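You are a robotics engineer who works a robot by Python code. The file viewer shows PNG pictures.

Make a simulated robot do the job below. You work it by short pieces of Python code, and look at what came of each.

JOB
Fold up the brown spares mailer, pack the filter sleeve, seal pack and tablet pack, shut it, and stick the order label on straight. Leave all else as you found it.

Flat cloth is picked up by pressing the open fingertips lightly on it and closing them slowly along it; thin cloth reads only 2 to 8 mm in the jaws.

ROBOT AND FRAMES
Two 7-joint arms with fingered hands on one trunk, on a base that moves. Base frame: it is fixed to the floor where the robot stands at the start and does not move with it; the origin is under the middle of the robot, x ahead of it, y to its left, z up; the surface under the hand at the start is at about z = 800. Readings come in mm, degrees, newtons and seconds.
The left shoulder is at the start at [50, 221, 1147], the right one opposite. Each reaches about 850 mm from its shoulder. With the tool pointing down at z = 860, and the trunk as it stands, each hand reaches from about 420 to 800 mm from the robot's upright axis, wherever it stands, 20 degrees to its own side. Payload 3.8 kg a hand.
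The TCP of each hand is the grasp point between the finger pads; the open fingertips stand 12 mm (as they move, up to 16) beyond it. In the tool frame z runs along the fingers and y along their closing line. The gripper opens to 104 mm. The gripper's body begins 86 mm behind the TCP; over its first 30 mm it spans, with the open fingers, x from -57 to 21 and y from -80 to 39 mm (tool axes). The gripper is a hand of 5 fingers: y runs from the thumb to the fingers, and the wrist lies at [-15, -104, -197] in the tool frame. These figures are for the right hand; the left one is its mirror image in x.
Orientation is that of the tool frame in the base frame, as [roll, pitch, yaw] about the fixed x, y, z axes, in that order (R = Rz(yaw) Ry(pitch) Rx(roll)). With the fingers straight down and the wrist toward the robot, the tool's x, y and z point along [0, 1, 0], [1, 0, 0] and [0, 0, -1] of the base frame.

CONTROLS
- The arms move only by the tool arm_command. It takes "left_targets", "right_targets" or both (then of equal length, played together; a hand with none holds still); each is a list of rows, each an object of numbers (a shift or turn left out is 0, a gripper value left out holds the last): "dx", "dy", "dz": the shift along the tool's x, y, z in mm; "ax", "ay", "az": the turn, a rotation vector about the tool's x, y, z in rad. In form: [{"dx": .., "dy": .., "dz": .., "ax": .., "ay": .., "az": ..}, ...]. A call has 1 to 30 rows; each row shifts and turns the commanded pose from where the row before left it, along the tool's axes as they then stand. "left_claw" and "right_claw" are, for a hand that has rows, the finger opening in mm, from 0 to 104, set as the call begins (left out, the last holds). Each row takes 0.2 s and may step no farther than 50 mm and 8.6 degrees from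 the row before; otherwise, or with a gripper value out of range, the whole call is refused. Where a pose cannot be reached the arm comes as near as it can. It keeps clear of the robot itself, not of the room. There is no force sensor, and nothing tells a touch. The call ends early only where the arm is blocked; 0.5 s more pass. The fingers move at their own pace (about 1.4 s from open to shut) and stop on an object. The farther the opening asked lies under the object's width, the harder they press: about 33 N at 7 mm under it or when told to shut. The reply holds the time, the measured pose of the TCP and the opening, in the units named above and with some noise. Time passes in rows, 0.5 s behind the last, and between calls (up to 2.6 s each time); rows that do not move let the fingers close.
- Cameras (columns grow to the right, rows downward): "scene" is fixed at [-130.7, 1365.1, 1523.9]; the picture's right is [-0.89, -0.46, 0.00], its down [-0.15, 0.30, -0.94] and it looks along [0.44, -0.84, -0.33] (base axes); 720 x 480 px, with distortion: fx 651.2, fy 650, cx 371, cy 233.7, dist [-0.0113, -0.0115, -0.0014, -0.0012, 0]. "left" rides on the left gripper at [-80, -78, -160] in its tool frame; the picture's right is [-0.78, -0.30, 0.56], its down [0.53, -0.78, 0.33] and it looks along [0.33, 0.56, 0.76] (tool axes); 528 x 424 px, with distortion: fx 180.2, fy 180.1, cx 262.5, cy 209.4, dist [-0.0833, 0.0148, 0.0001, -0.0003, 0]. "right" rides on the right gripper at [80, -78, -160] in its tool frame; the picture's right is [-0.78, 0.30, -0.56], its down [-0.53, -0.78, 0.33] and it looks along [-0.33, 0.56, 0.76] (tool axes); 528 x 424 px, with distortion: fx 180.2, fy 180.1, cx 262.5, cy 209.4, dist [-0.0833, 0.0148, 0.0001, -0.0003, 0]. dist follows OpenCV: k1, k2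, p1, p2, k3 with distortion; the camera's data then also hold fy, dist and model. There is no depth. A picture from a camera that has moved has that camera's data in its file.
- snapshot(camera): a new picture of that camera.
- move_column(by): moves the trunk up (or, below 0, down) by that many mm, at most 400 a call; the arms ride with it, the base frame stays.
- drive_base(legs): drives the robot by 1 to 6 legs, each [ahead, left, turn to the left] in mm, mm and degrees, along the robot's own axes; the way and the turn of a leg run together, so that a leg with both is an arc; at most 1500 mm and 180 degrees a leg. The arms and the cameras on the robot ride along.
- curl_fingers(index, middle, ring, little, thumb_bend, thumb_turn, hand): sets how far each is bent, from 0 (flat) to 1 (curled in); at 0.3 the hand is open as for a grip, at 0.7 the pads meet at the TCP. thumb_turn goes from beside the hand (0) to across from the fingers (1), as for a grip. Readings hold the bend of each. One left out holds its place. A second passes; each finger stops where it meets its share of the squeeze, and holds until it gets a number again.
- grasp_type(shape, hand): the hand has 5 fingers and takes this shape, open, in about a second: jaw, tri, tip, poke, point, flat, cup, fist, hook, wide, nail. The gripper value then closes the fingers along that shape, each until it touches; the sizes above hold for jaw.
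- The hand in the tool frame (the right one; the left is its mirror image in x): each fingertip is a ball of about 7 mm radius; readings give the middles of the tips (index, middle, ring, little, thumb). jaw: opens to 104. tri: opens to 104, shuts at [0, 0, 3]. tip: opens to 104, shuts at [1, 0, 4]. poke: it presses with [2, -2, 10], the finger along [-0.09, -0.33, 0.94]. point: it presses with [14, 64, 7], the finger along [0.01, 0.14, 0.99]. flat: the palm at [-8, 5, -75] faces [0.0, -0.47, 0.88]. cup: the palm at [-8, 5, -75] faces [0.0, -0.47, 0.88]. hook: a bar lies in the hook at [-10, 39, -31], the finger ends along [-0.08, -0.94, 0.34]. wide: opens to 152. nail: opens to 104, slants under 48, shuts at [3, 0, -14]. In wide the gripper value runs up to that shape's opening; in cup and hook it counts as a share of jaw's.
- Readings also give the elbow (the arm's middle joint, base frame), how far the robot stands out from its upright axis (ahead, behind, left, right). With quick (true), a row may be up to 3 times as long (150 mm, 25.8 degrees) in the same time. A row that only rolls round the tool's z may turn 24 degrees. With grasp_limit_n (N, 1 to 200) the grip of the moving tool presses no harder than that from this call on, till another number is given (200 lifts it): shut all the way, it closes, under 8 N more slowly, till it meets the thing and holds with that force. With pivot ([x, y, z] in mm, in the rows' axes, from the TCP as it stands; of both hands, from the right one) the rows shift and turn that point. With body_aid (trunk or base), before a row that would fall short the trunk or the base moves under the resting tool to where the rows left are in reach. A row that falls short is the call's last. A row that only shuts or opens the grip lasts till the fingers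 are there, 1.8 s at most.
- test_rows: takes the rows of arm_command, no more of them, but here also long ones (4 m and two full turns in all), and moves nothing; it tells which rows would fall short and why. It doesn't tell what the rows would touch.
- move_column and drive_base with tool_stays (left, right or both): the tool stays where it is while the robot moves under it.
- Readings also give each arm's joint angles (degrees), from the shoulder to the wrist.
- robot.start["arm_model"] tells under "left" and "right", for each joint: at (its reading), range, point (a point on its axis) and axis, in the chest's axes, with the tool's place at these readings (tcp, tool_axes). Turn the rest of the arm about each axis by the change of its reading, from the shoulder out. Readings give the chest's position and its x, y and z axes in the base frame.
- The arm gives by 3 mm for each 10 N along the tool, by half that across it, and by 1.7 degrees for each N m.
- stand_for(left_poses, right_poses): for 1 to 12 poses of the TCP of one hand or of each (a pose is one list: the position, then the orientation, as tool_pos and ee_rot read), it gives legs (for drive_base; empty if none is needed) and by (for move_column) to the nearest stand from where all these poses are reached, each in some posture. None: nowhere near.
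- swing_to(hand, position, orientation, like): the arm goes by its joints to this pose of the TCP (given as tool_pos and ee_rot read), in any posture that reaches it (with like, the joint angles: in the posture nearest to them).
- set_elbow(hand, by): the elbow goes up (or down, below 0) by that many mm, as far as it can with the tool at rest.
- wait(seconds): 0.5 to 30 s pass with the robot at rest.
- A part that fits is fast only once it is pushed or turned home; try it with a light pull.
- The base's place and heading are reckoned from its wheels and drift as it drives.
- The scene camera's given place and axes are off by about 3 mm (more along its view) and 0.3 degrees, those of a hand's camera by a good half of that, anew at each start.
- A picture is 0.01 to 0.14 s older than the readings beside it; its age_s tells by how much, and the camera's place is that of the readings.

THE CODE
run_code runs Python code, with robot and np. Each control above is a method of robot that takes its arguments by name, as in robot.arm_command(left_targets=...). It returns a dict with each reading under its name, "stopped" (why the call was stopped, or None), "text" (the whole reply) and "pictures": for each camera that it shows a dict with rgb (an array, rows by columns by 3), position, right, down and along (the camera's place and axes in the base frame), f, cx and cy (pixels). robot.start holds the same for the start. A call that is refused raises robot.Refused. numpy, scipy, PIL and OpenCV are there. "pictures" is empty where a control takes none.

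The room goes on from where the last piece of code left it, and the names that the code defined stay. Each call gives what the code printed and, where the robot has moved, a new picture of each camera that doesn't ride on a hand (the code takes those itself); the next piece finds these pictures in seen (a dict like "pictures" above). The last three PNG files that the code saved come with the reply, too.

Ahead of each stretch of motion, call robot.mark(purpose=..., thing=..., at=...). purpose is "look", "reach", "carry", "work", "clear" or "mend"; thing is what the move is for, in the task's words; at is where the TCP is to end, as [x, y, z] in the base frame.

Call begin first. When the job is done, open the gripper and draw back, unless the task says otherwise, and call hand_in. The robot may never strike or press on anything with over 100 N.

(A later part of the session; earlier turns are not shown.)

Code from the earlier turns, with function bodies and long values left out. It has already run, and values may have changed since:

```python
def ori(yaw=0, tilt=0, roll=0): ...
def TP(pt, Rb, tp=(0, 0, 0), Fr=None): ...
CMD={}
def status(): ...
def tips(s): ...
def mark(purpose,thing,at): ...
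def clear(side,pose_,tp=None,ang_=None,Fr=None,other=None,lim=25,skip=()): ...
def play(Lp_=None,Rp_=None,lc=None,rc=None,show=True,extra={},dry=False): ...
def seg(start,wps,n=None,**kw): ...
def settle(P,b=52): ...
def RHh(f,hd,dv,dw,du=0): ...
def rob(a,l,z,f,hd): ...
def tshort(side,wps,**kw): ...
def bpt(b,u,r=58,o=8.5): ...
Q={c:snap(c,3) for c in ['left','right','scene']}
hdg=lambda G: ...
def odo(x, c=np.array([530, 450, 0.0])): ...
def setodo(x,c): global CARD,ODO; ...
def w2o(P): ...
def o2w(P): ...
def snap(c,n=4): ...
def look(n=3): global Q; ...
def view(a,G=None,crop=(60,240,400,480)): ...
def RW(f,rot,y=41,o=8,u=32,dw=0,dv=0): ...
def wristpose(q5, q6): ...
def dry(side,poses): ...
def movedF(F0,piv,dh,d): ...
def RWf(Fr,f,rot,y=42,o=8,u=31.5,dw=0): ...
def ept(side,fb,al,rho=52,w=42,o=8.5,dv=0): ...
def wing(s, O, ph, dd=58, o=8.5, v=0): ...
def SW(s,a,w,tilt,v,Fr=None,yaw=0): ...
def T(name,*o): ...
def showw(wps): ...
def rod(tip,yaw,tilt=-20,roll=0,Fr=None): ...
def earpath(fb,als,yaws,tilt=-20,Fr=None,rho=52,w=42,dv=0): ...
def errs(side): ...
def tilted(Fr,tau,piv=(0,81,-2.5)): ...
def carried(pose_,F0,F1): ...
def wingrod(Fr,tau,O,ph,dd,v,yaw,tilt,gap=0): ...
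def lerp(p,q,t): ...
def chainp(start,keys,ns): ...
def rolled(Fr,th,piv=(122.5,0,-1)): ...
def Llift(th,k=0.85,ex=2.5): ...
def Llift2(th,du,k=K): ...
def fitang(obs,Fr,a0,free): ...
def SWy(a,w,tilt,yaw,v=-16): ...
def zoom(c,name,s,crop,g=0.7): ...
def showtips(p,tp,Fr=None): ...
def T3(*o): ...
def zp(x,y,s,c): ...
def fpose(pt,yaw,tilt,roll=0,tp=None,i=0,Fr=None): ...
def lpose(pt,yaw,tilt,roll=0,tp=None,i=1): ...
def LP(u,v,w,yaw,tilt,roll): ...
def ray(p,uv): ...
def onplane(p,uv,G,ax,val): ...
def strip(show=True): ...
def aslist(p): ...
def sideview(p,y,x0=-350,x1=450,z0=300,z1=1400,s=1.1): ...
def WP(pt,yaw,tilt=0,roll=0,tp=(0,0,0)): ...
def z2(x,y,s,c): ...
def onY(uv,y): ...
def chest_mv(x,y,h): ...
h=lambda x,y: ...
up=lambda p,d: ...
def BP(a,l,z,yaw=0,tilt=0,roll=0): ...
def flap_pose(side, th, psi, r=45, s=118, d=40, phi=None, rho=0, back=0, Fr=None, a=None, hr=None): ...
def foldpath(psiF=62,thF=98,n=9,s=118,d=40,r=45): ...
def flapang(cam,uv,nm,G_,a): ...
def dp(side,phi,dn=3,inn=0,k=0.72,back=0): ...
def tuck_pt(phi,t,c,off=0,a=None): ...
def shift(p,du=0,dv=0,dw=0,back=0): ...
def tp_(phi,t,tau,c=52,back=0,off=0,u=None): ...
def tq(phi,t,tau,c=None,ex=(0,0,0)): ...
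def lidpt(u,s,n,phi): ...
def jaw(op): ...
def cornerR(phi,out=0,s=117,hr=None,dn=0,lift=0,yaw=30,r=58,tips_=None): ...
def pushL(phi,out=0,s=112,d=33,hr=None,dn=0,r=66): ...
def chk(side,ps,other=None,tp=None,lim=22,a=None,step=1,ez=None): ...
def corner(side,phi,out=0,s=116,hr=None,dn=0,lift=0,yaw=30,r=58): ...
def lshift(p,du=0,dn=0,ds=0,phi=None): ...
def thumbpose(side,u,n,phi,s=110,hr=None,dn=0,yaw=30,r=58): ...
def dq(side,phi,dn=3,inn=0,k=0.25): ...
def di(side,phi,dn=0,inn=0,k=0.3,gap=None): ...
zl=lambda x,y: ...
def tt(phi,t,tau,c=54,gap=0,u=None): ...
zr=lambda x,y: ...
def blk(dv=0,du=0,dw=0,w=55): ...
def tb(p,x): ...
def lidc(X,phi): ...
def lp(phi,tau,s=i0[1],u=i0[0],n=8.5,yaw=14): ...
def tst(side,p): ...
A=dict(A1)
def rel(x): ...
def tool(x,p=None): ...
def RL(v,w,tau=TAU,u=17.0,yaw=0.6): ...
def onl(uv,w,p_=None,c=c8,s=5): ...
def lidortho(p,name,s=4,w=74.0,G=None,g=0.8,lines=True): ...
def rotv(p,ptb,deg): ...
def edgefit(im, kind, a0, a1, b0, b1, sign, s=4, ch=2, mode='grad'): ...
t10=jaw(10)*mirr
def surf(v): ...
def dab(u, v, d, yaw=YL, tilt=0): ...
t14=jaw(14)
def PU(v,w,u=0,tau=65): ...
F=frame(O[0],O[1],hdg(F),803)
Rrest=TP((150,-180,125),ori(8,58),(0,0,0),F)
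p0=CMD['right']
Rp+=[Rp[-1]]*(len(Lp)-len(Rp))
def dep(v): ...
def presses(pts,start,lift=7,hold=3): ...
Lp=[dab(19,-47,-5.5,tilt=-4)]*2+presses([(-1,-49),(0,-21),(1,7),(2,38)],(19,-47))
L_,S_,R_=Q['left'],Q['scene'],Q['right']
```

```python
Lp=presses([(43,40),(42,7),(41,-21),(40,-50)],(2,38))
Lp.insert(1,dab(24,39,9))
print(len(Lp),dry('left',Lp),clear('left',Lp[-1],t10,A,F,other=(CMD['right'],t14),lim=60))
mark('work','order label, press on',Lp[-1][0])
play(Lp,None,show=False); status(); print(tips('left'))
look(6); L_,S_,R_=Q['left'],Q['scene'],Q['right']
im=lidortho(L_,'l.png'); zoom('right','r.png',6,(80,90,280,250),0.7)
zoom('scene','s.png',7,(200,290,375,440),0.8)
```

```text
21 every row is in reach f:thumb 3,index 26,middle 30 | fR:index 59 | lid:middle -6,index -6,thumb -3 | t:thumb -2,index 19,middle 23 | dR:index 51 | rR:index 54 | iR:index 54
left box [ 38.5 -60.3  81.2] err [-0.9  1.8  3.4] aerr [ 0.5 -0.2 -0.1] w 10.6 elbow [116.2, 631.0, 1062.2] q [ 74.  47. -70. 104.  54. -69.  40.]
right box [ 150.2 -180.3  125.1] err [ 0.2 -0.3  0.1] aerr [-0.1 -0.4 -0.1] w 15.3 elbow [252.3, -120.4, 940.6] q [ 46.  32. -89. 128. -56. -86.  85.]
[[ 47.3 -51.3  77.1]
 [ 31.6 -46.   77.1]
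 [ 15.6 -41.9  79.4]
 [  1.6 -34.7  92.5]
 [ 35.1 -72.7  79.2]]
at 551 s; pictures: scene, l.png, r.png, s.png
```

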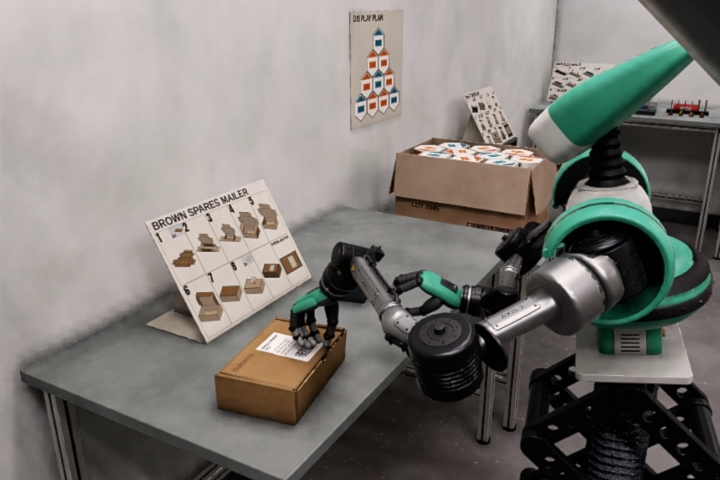

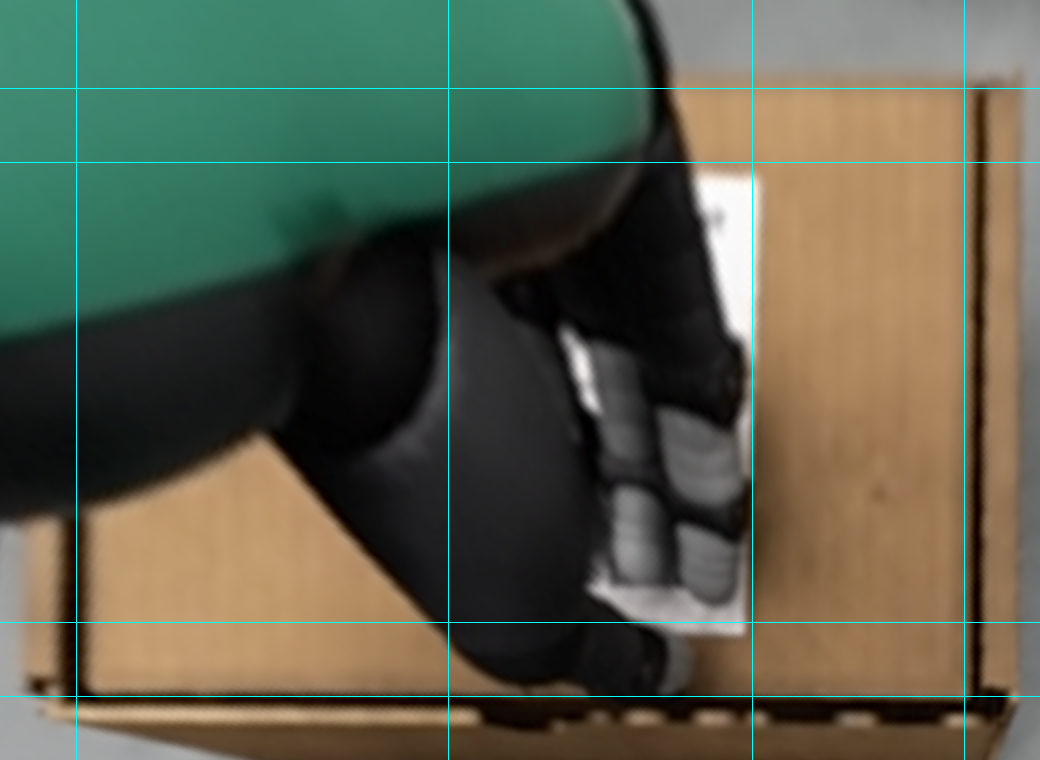

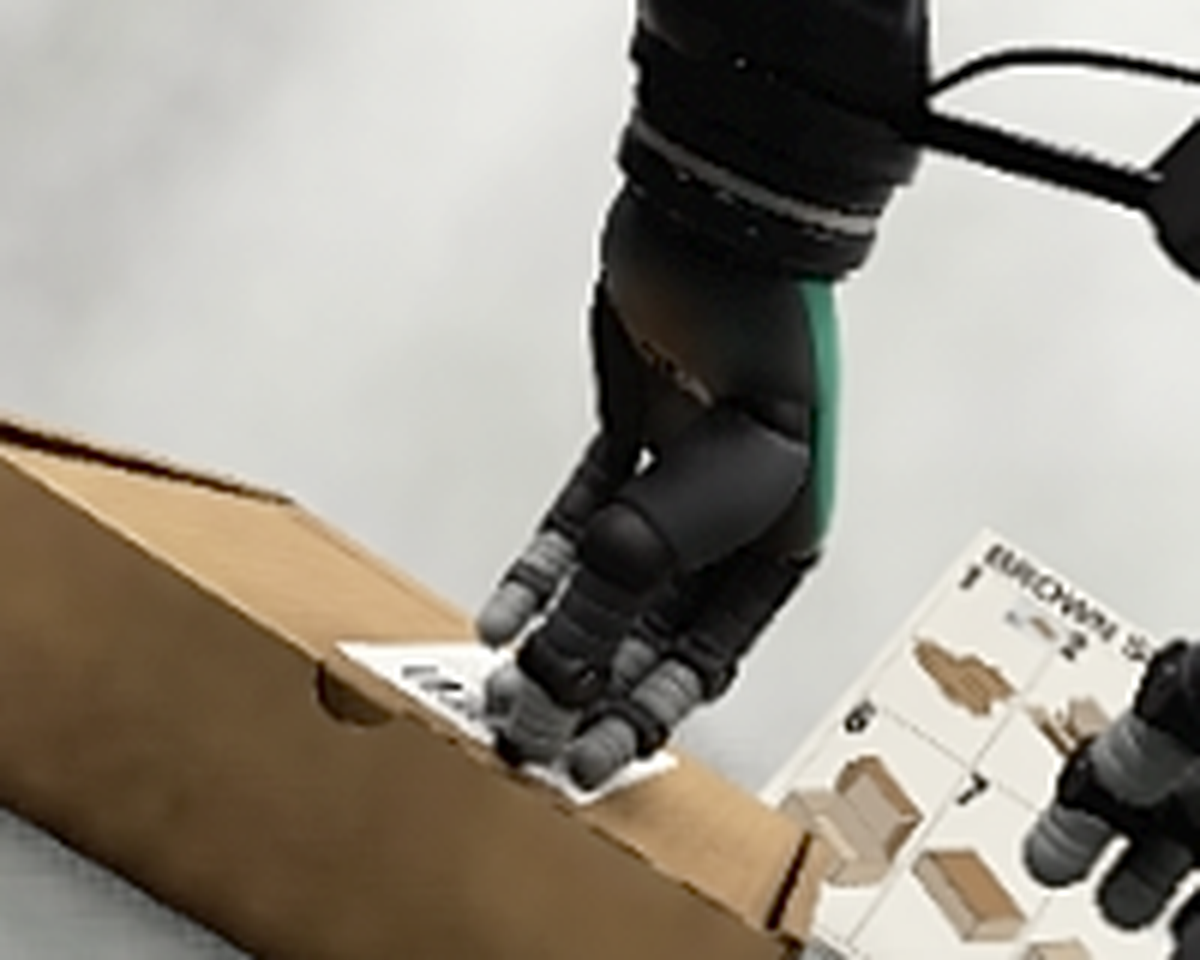

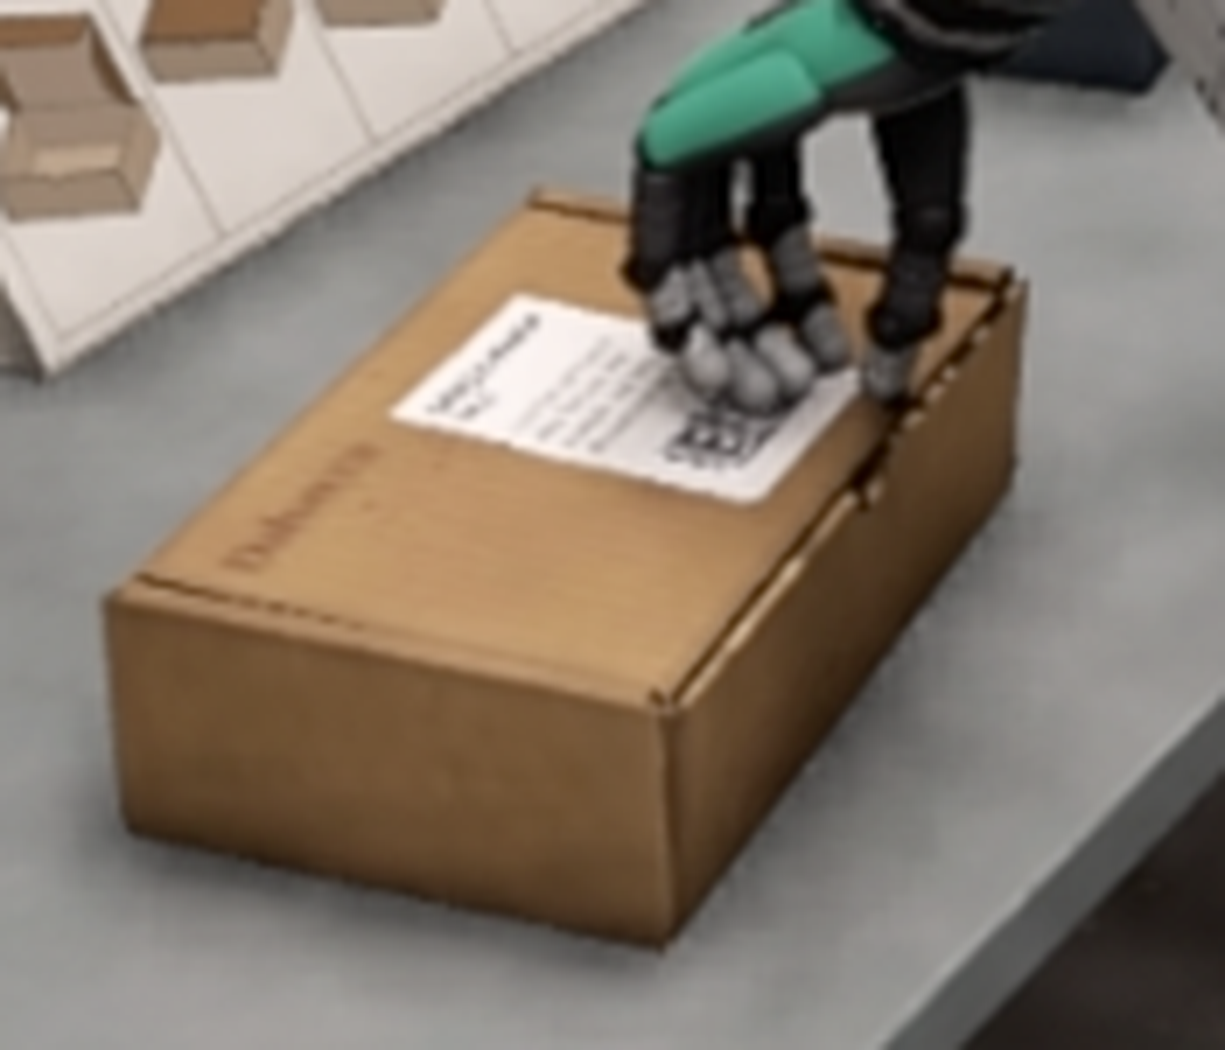

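```python
pl=CMD['left']
Lend=TP((-125,-45,215),ori(-35,5),(0,0,0),F)
Lp=[shift(pl,0,0,14),shift(pl,-3,0,38)]+seg(shift(pl,-3,0,38),[Lend],n=7)
p0=CMD['right']; Rend=shift(p0,25,-10,25)
Rp=seg(p0,[Rend],n=len(Lp))
dl,dr=dry('left',Lp),dry('right',Rp); print(dl,dr)
if 'every row' in dl and 'every row' in dr:
    mark('clear','labelled mailer',Lend[0])
    play(Lp[:2],Rp[:2],show=False) if False else None
    play(Lp,Rp,lc=80,rc=80,show=False); status()
    look(12); L_,S_,R_=Q['left'],Q['scene'],Q['right']
    im=lidortho(L_,'l.png',lines=False); zoom('right','r.png',2,None)
    zoom('scene','s.png',7,(200,290,375,440),0.8)
```

```text
every row is in reach every row is in reach
left box [-126.6  -43.8  216.1] err [-1.6  1.2  1.1] aerr [ 0.  -0.3 -0.2] w 78.4 elbow [34.5, 677.7, 1114.4] q [ 79.  66. -56.  93.  92. -66. -13.]
right box [ 176.2 -189.3  150.1] err [1.2 0.7 0.1] aerr [-0.2 -0.3  0. ] w 78.8 elbow [254.6, -145.8, 954.0] q [ 48.  38. -88. 136. -54. -87.  83.]
at 554 s; pictures: scene, l.png, r.png, s.png
```

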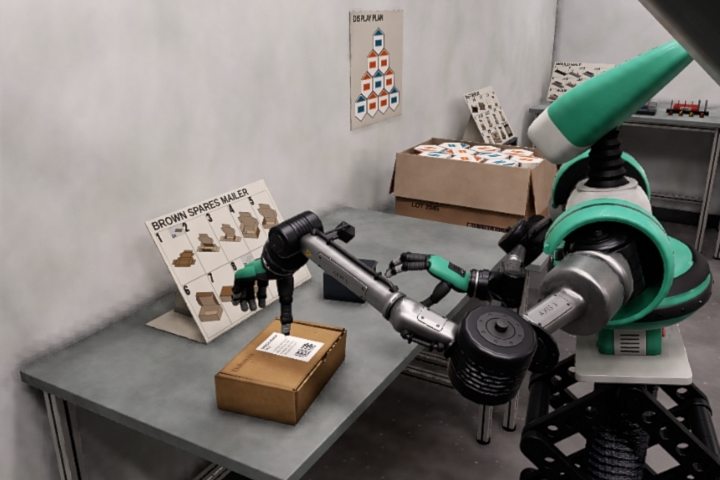

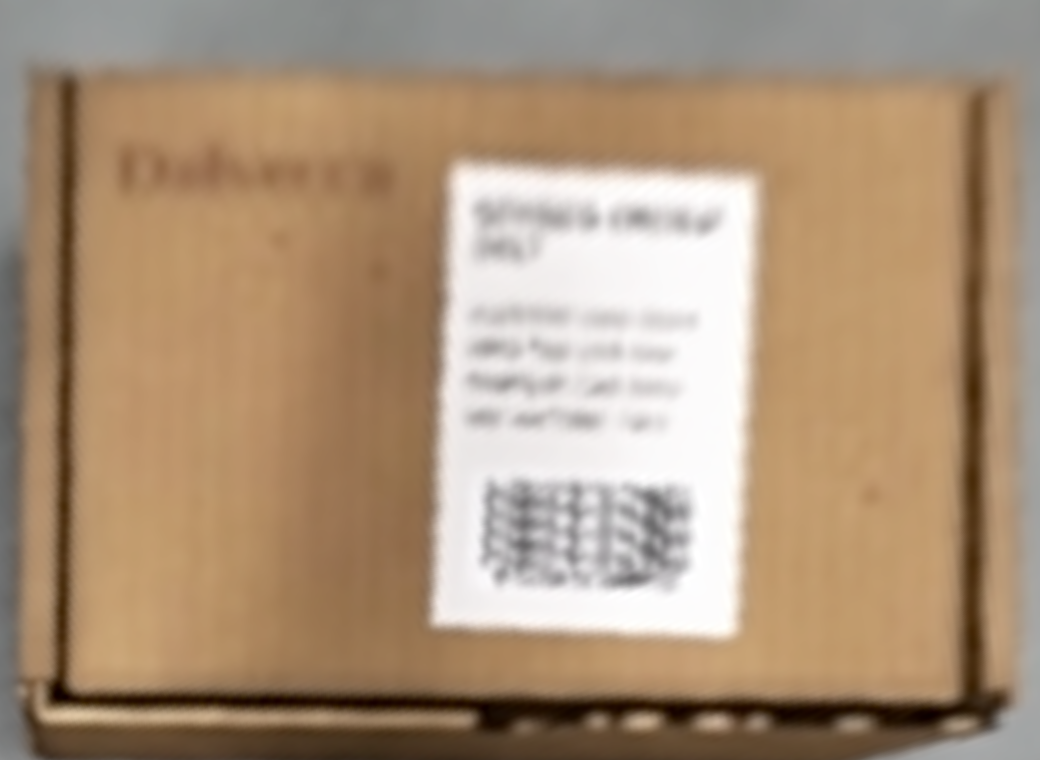

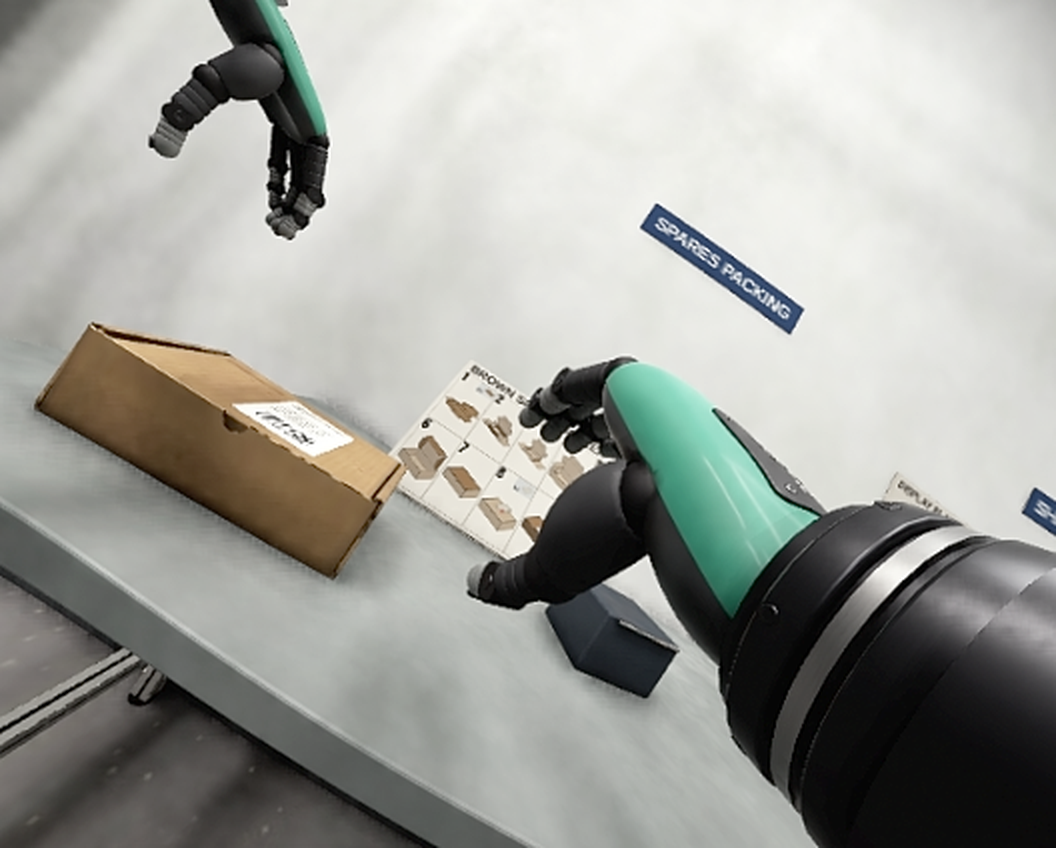

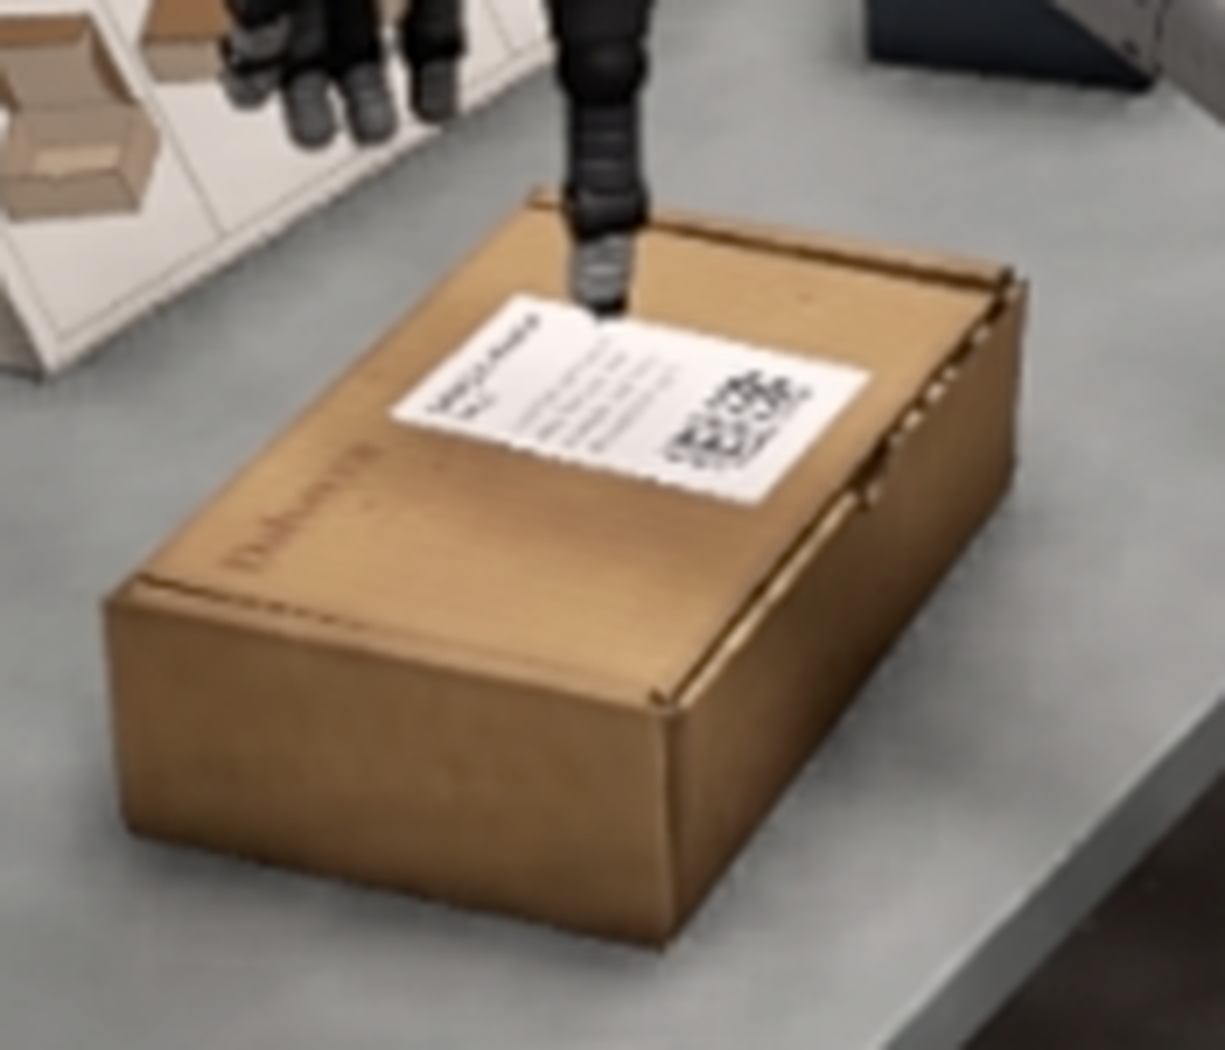

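```python
l=edgefit(im,'v',-55,45,-28,-10,1); r_=edgefit(im,'v',-55,45,48,66,-1); fa=edgefit(im,'h',-12,52,45,60,-1); ne=edgefit(im,'h',-15,48,-70,-57,1)
lg=edgefit(im,'v',-70,65,-120,-106,1,ch=0,mode='min'); rg=edgefit(im,'v',-70,65,107,121,1,ch=0,mode='min'); fr=edgefit(im,'h',-105,105,-84,-74,1,ch=0); hi=edgefit(im,'h',-105,105,70,84,1,ch=2)
print('label',l,r_,fa,ne); print('lid',lg,rg,fr,hi)
print('skew',np.mean([l[0],r_[0]])-np.mean([lg[0],rg[0]]),'centre off',(l[1]+r_[1])/2-(lg[1]+rg[1])/2,(fa[1]+ne[1])/2-(fr[1]+hi[1])/2)
from PIL import Image
s0=robot.start['pictures']['scene']['rgb']; s1=Q['scene']['rgb']
both=np.concatenate([s0[60:480,0:720],s1[60:480,0:720].astype(np.uint8)],0)
Image.fromarray(both.astype(np.uint8)).resize((1080,1260)).save('cmp.png')
```

```text
label (np.float64(-2.5), -19.9, 0.19) (np.float64(-2.67), 56.8, 0.1) (np.float64(-2.47), 52.5, 0.19) (np.float64(-2.13), -62.8, 0.11)
lid (np.float64(-0.66), -113.8, 0.1) (np.float64(-0.44), 113.3, 0.13) (np.float64(-0.72), -79.3, 0.15) (np.float64(-0.52), 77.7, 0.54)
skew -2.035 centre off 18.7 -4.350000000000001
at 554 s; pictures: cmp.png
```

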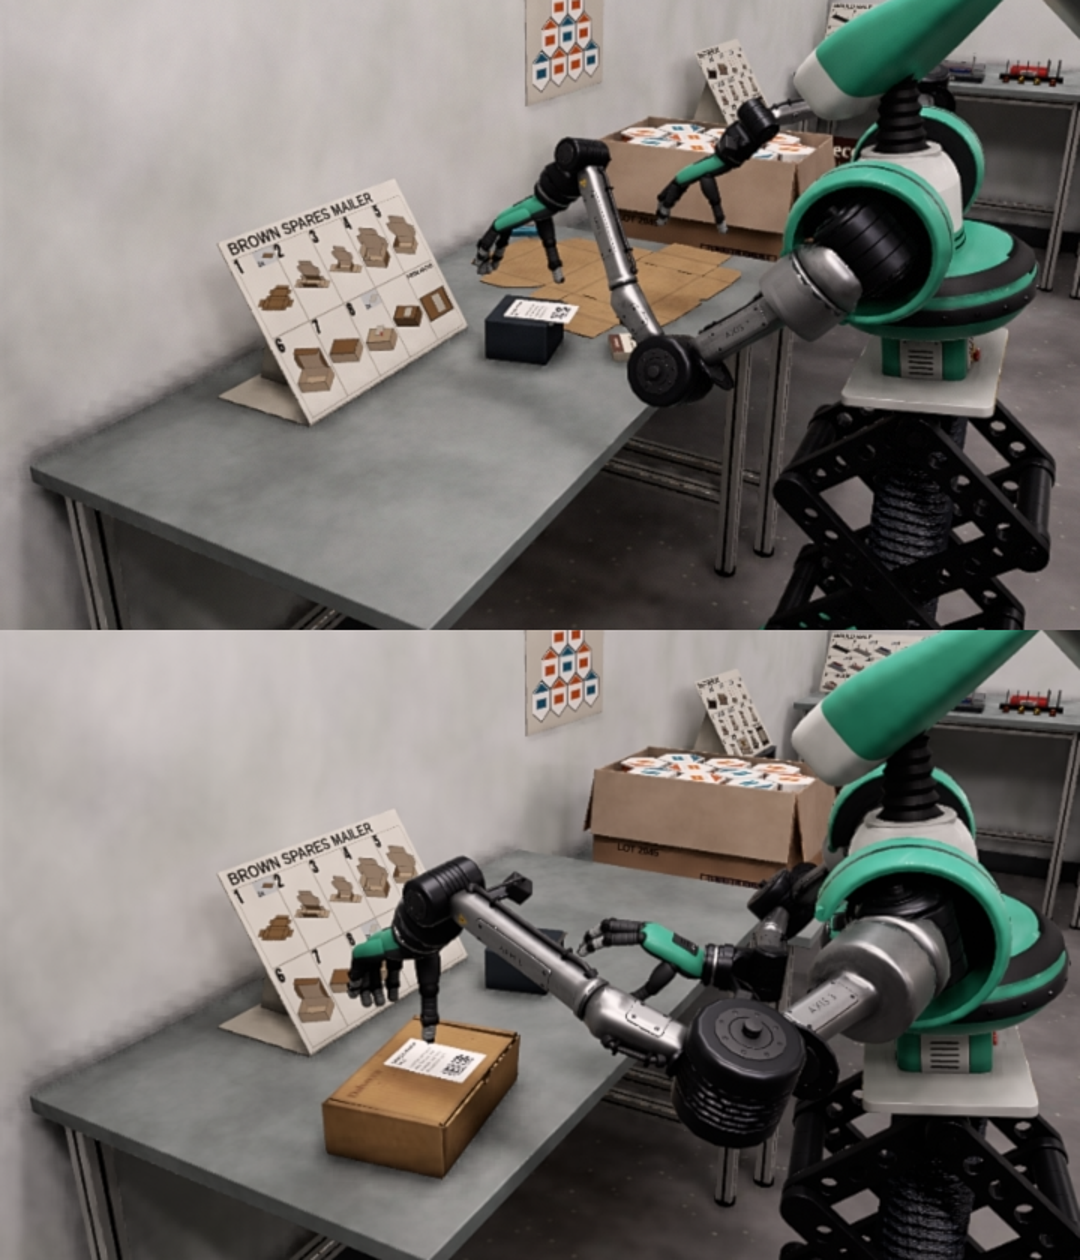

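Request:
hand_in()

```text
Handed in.
```

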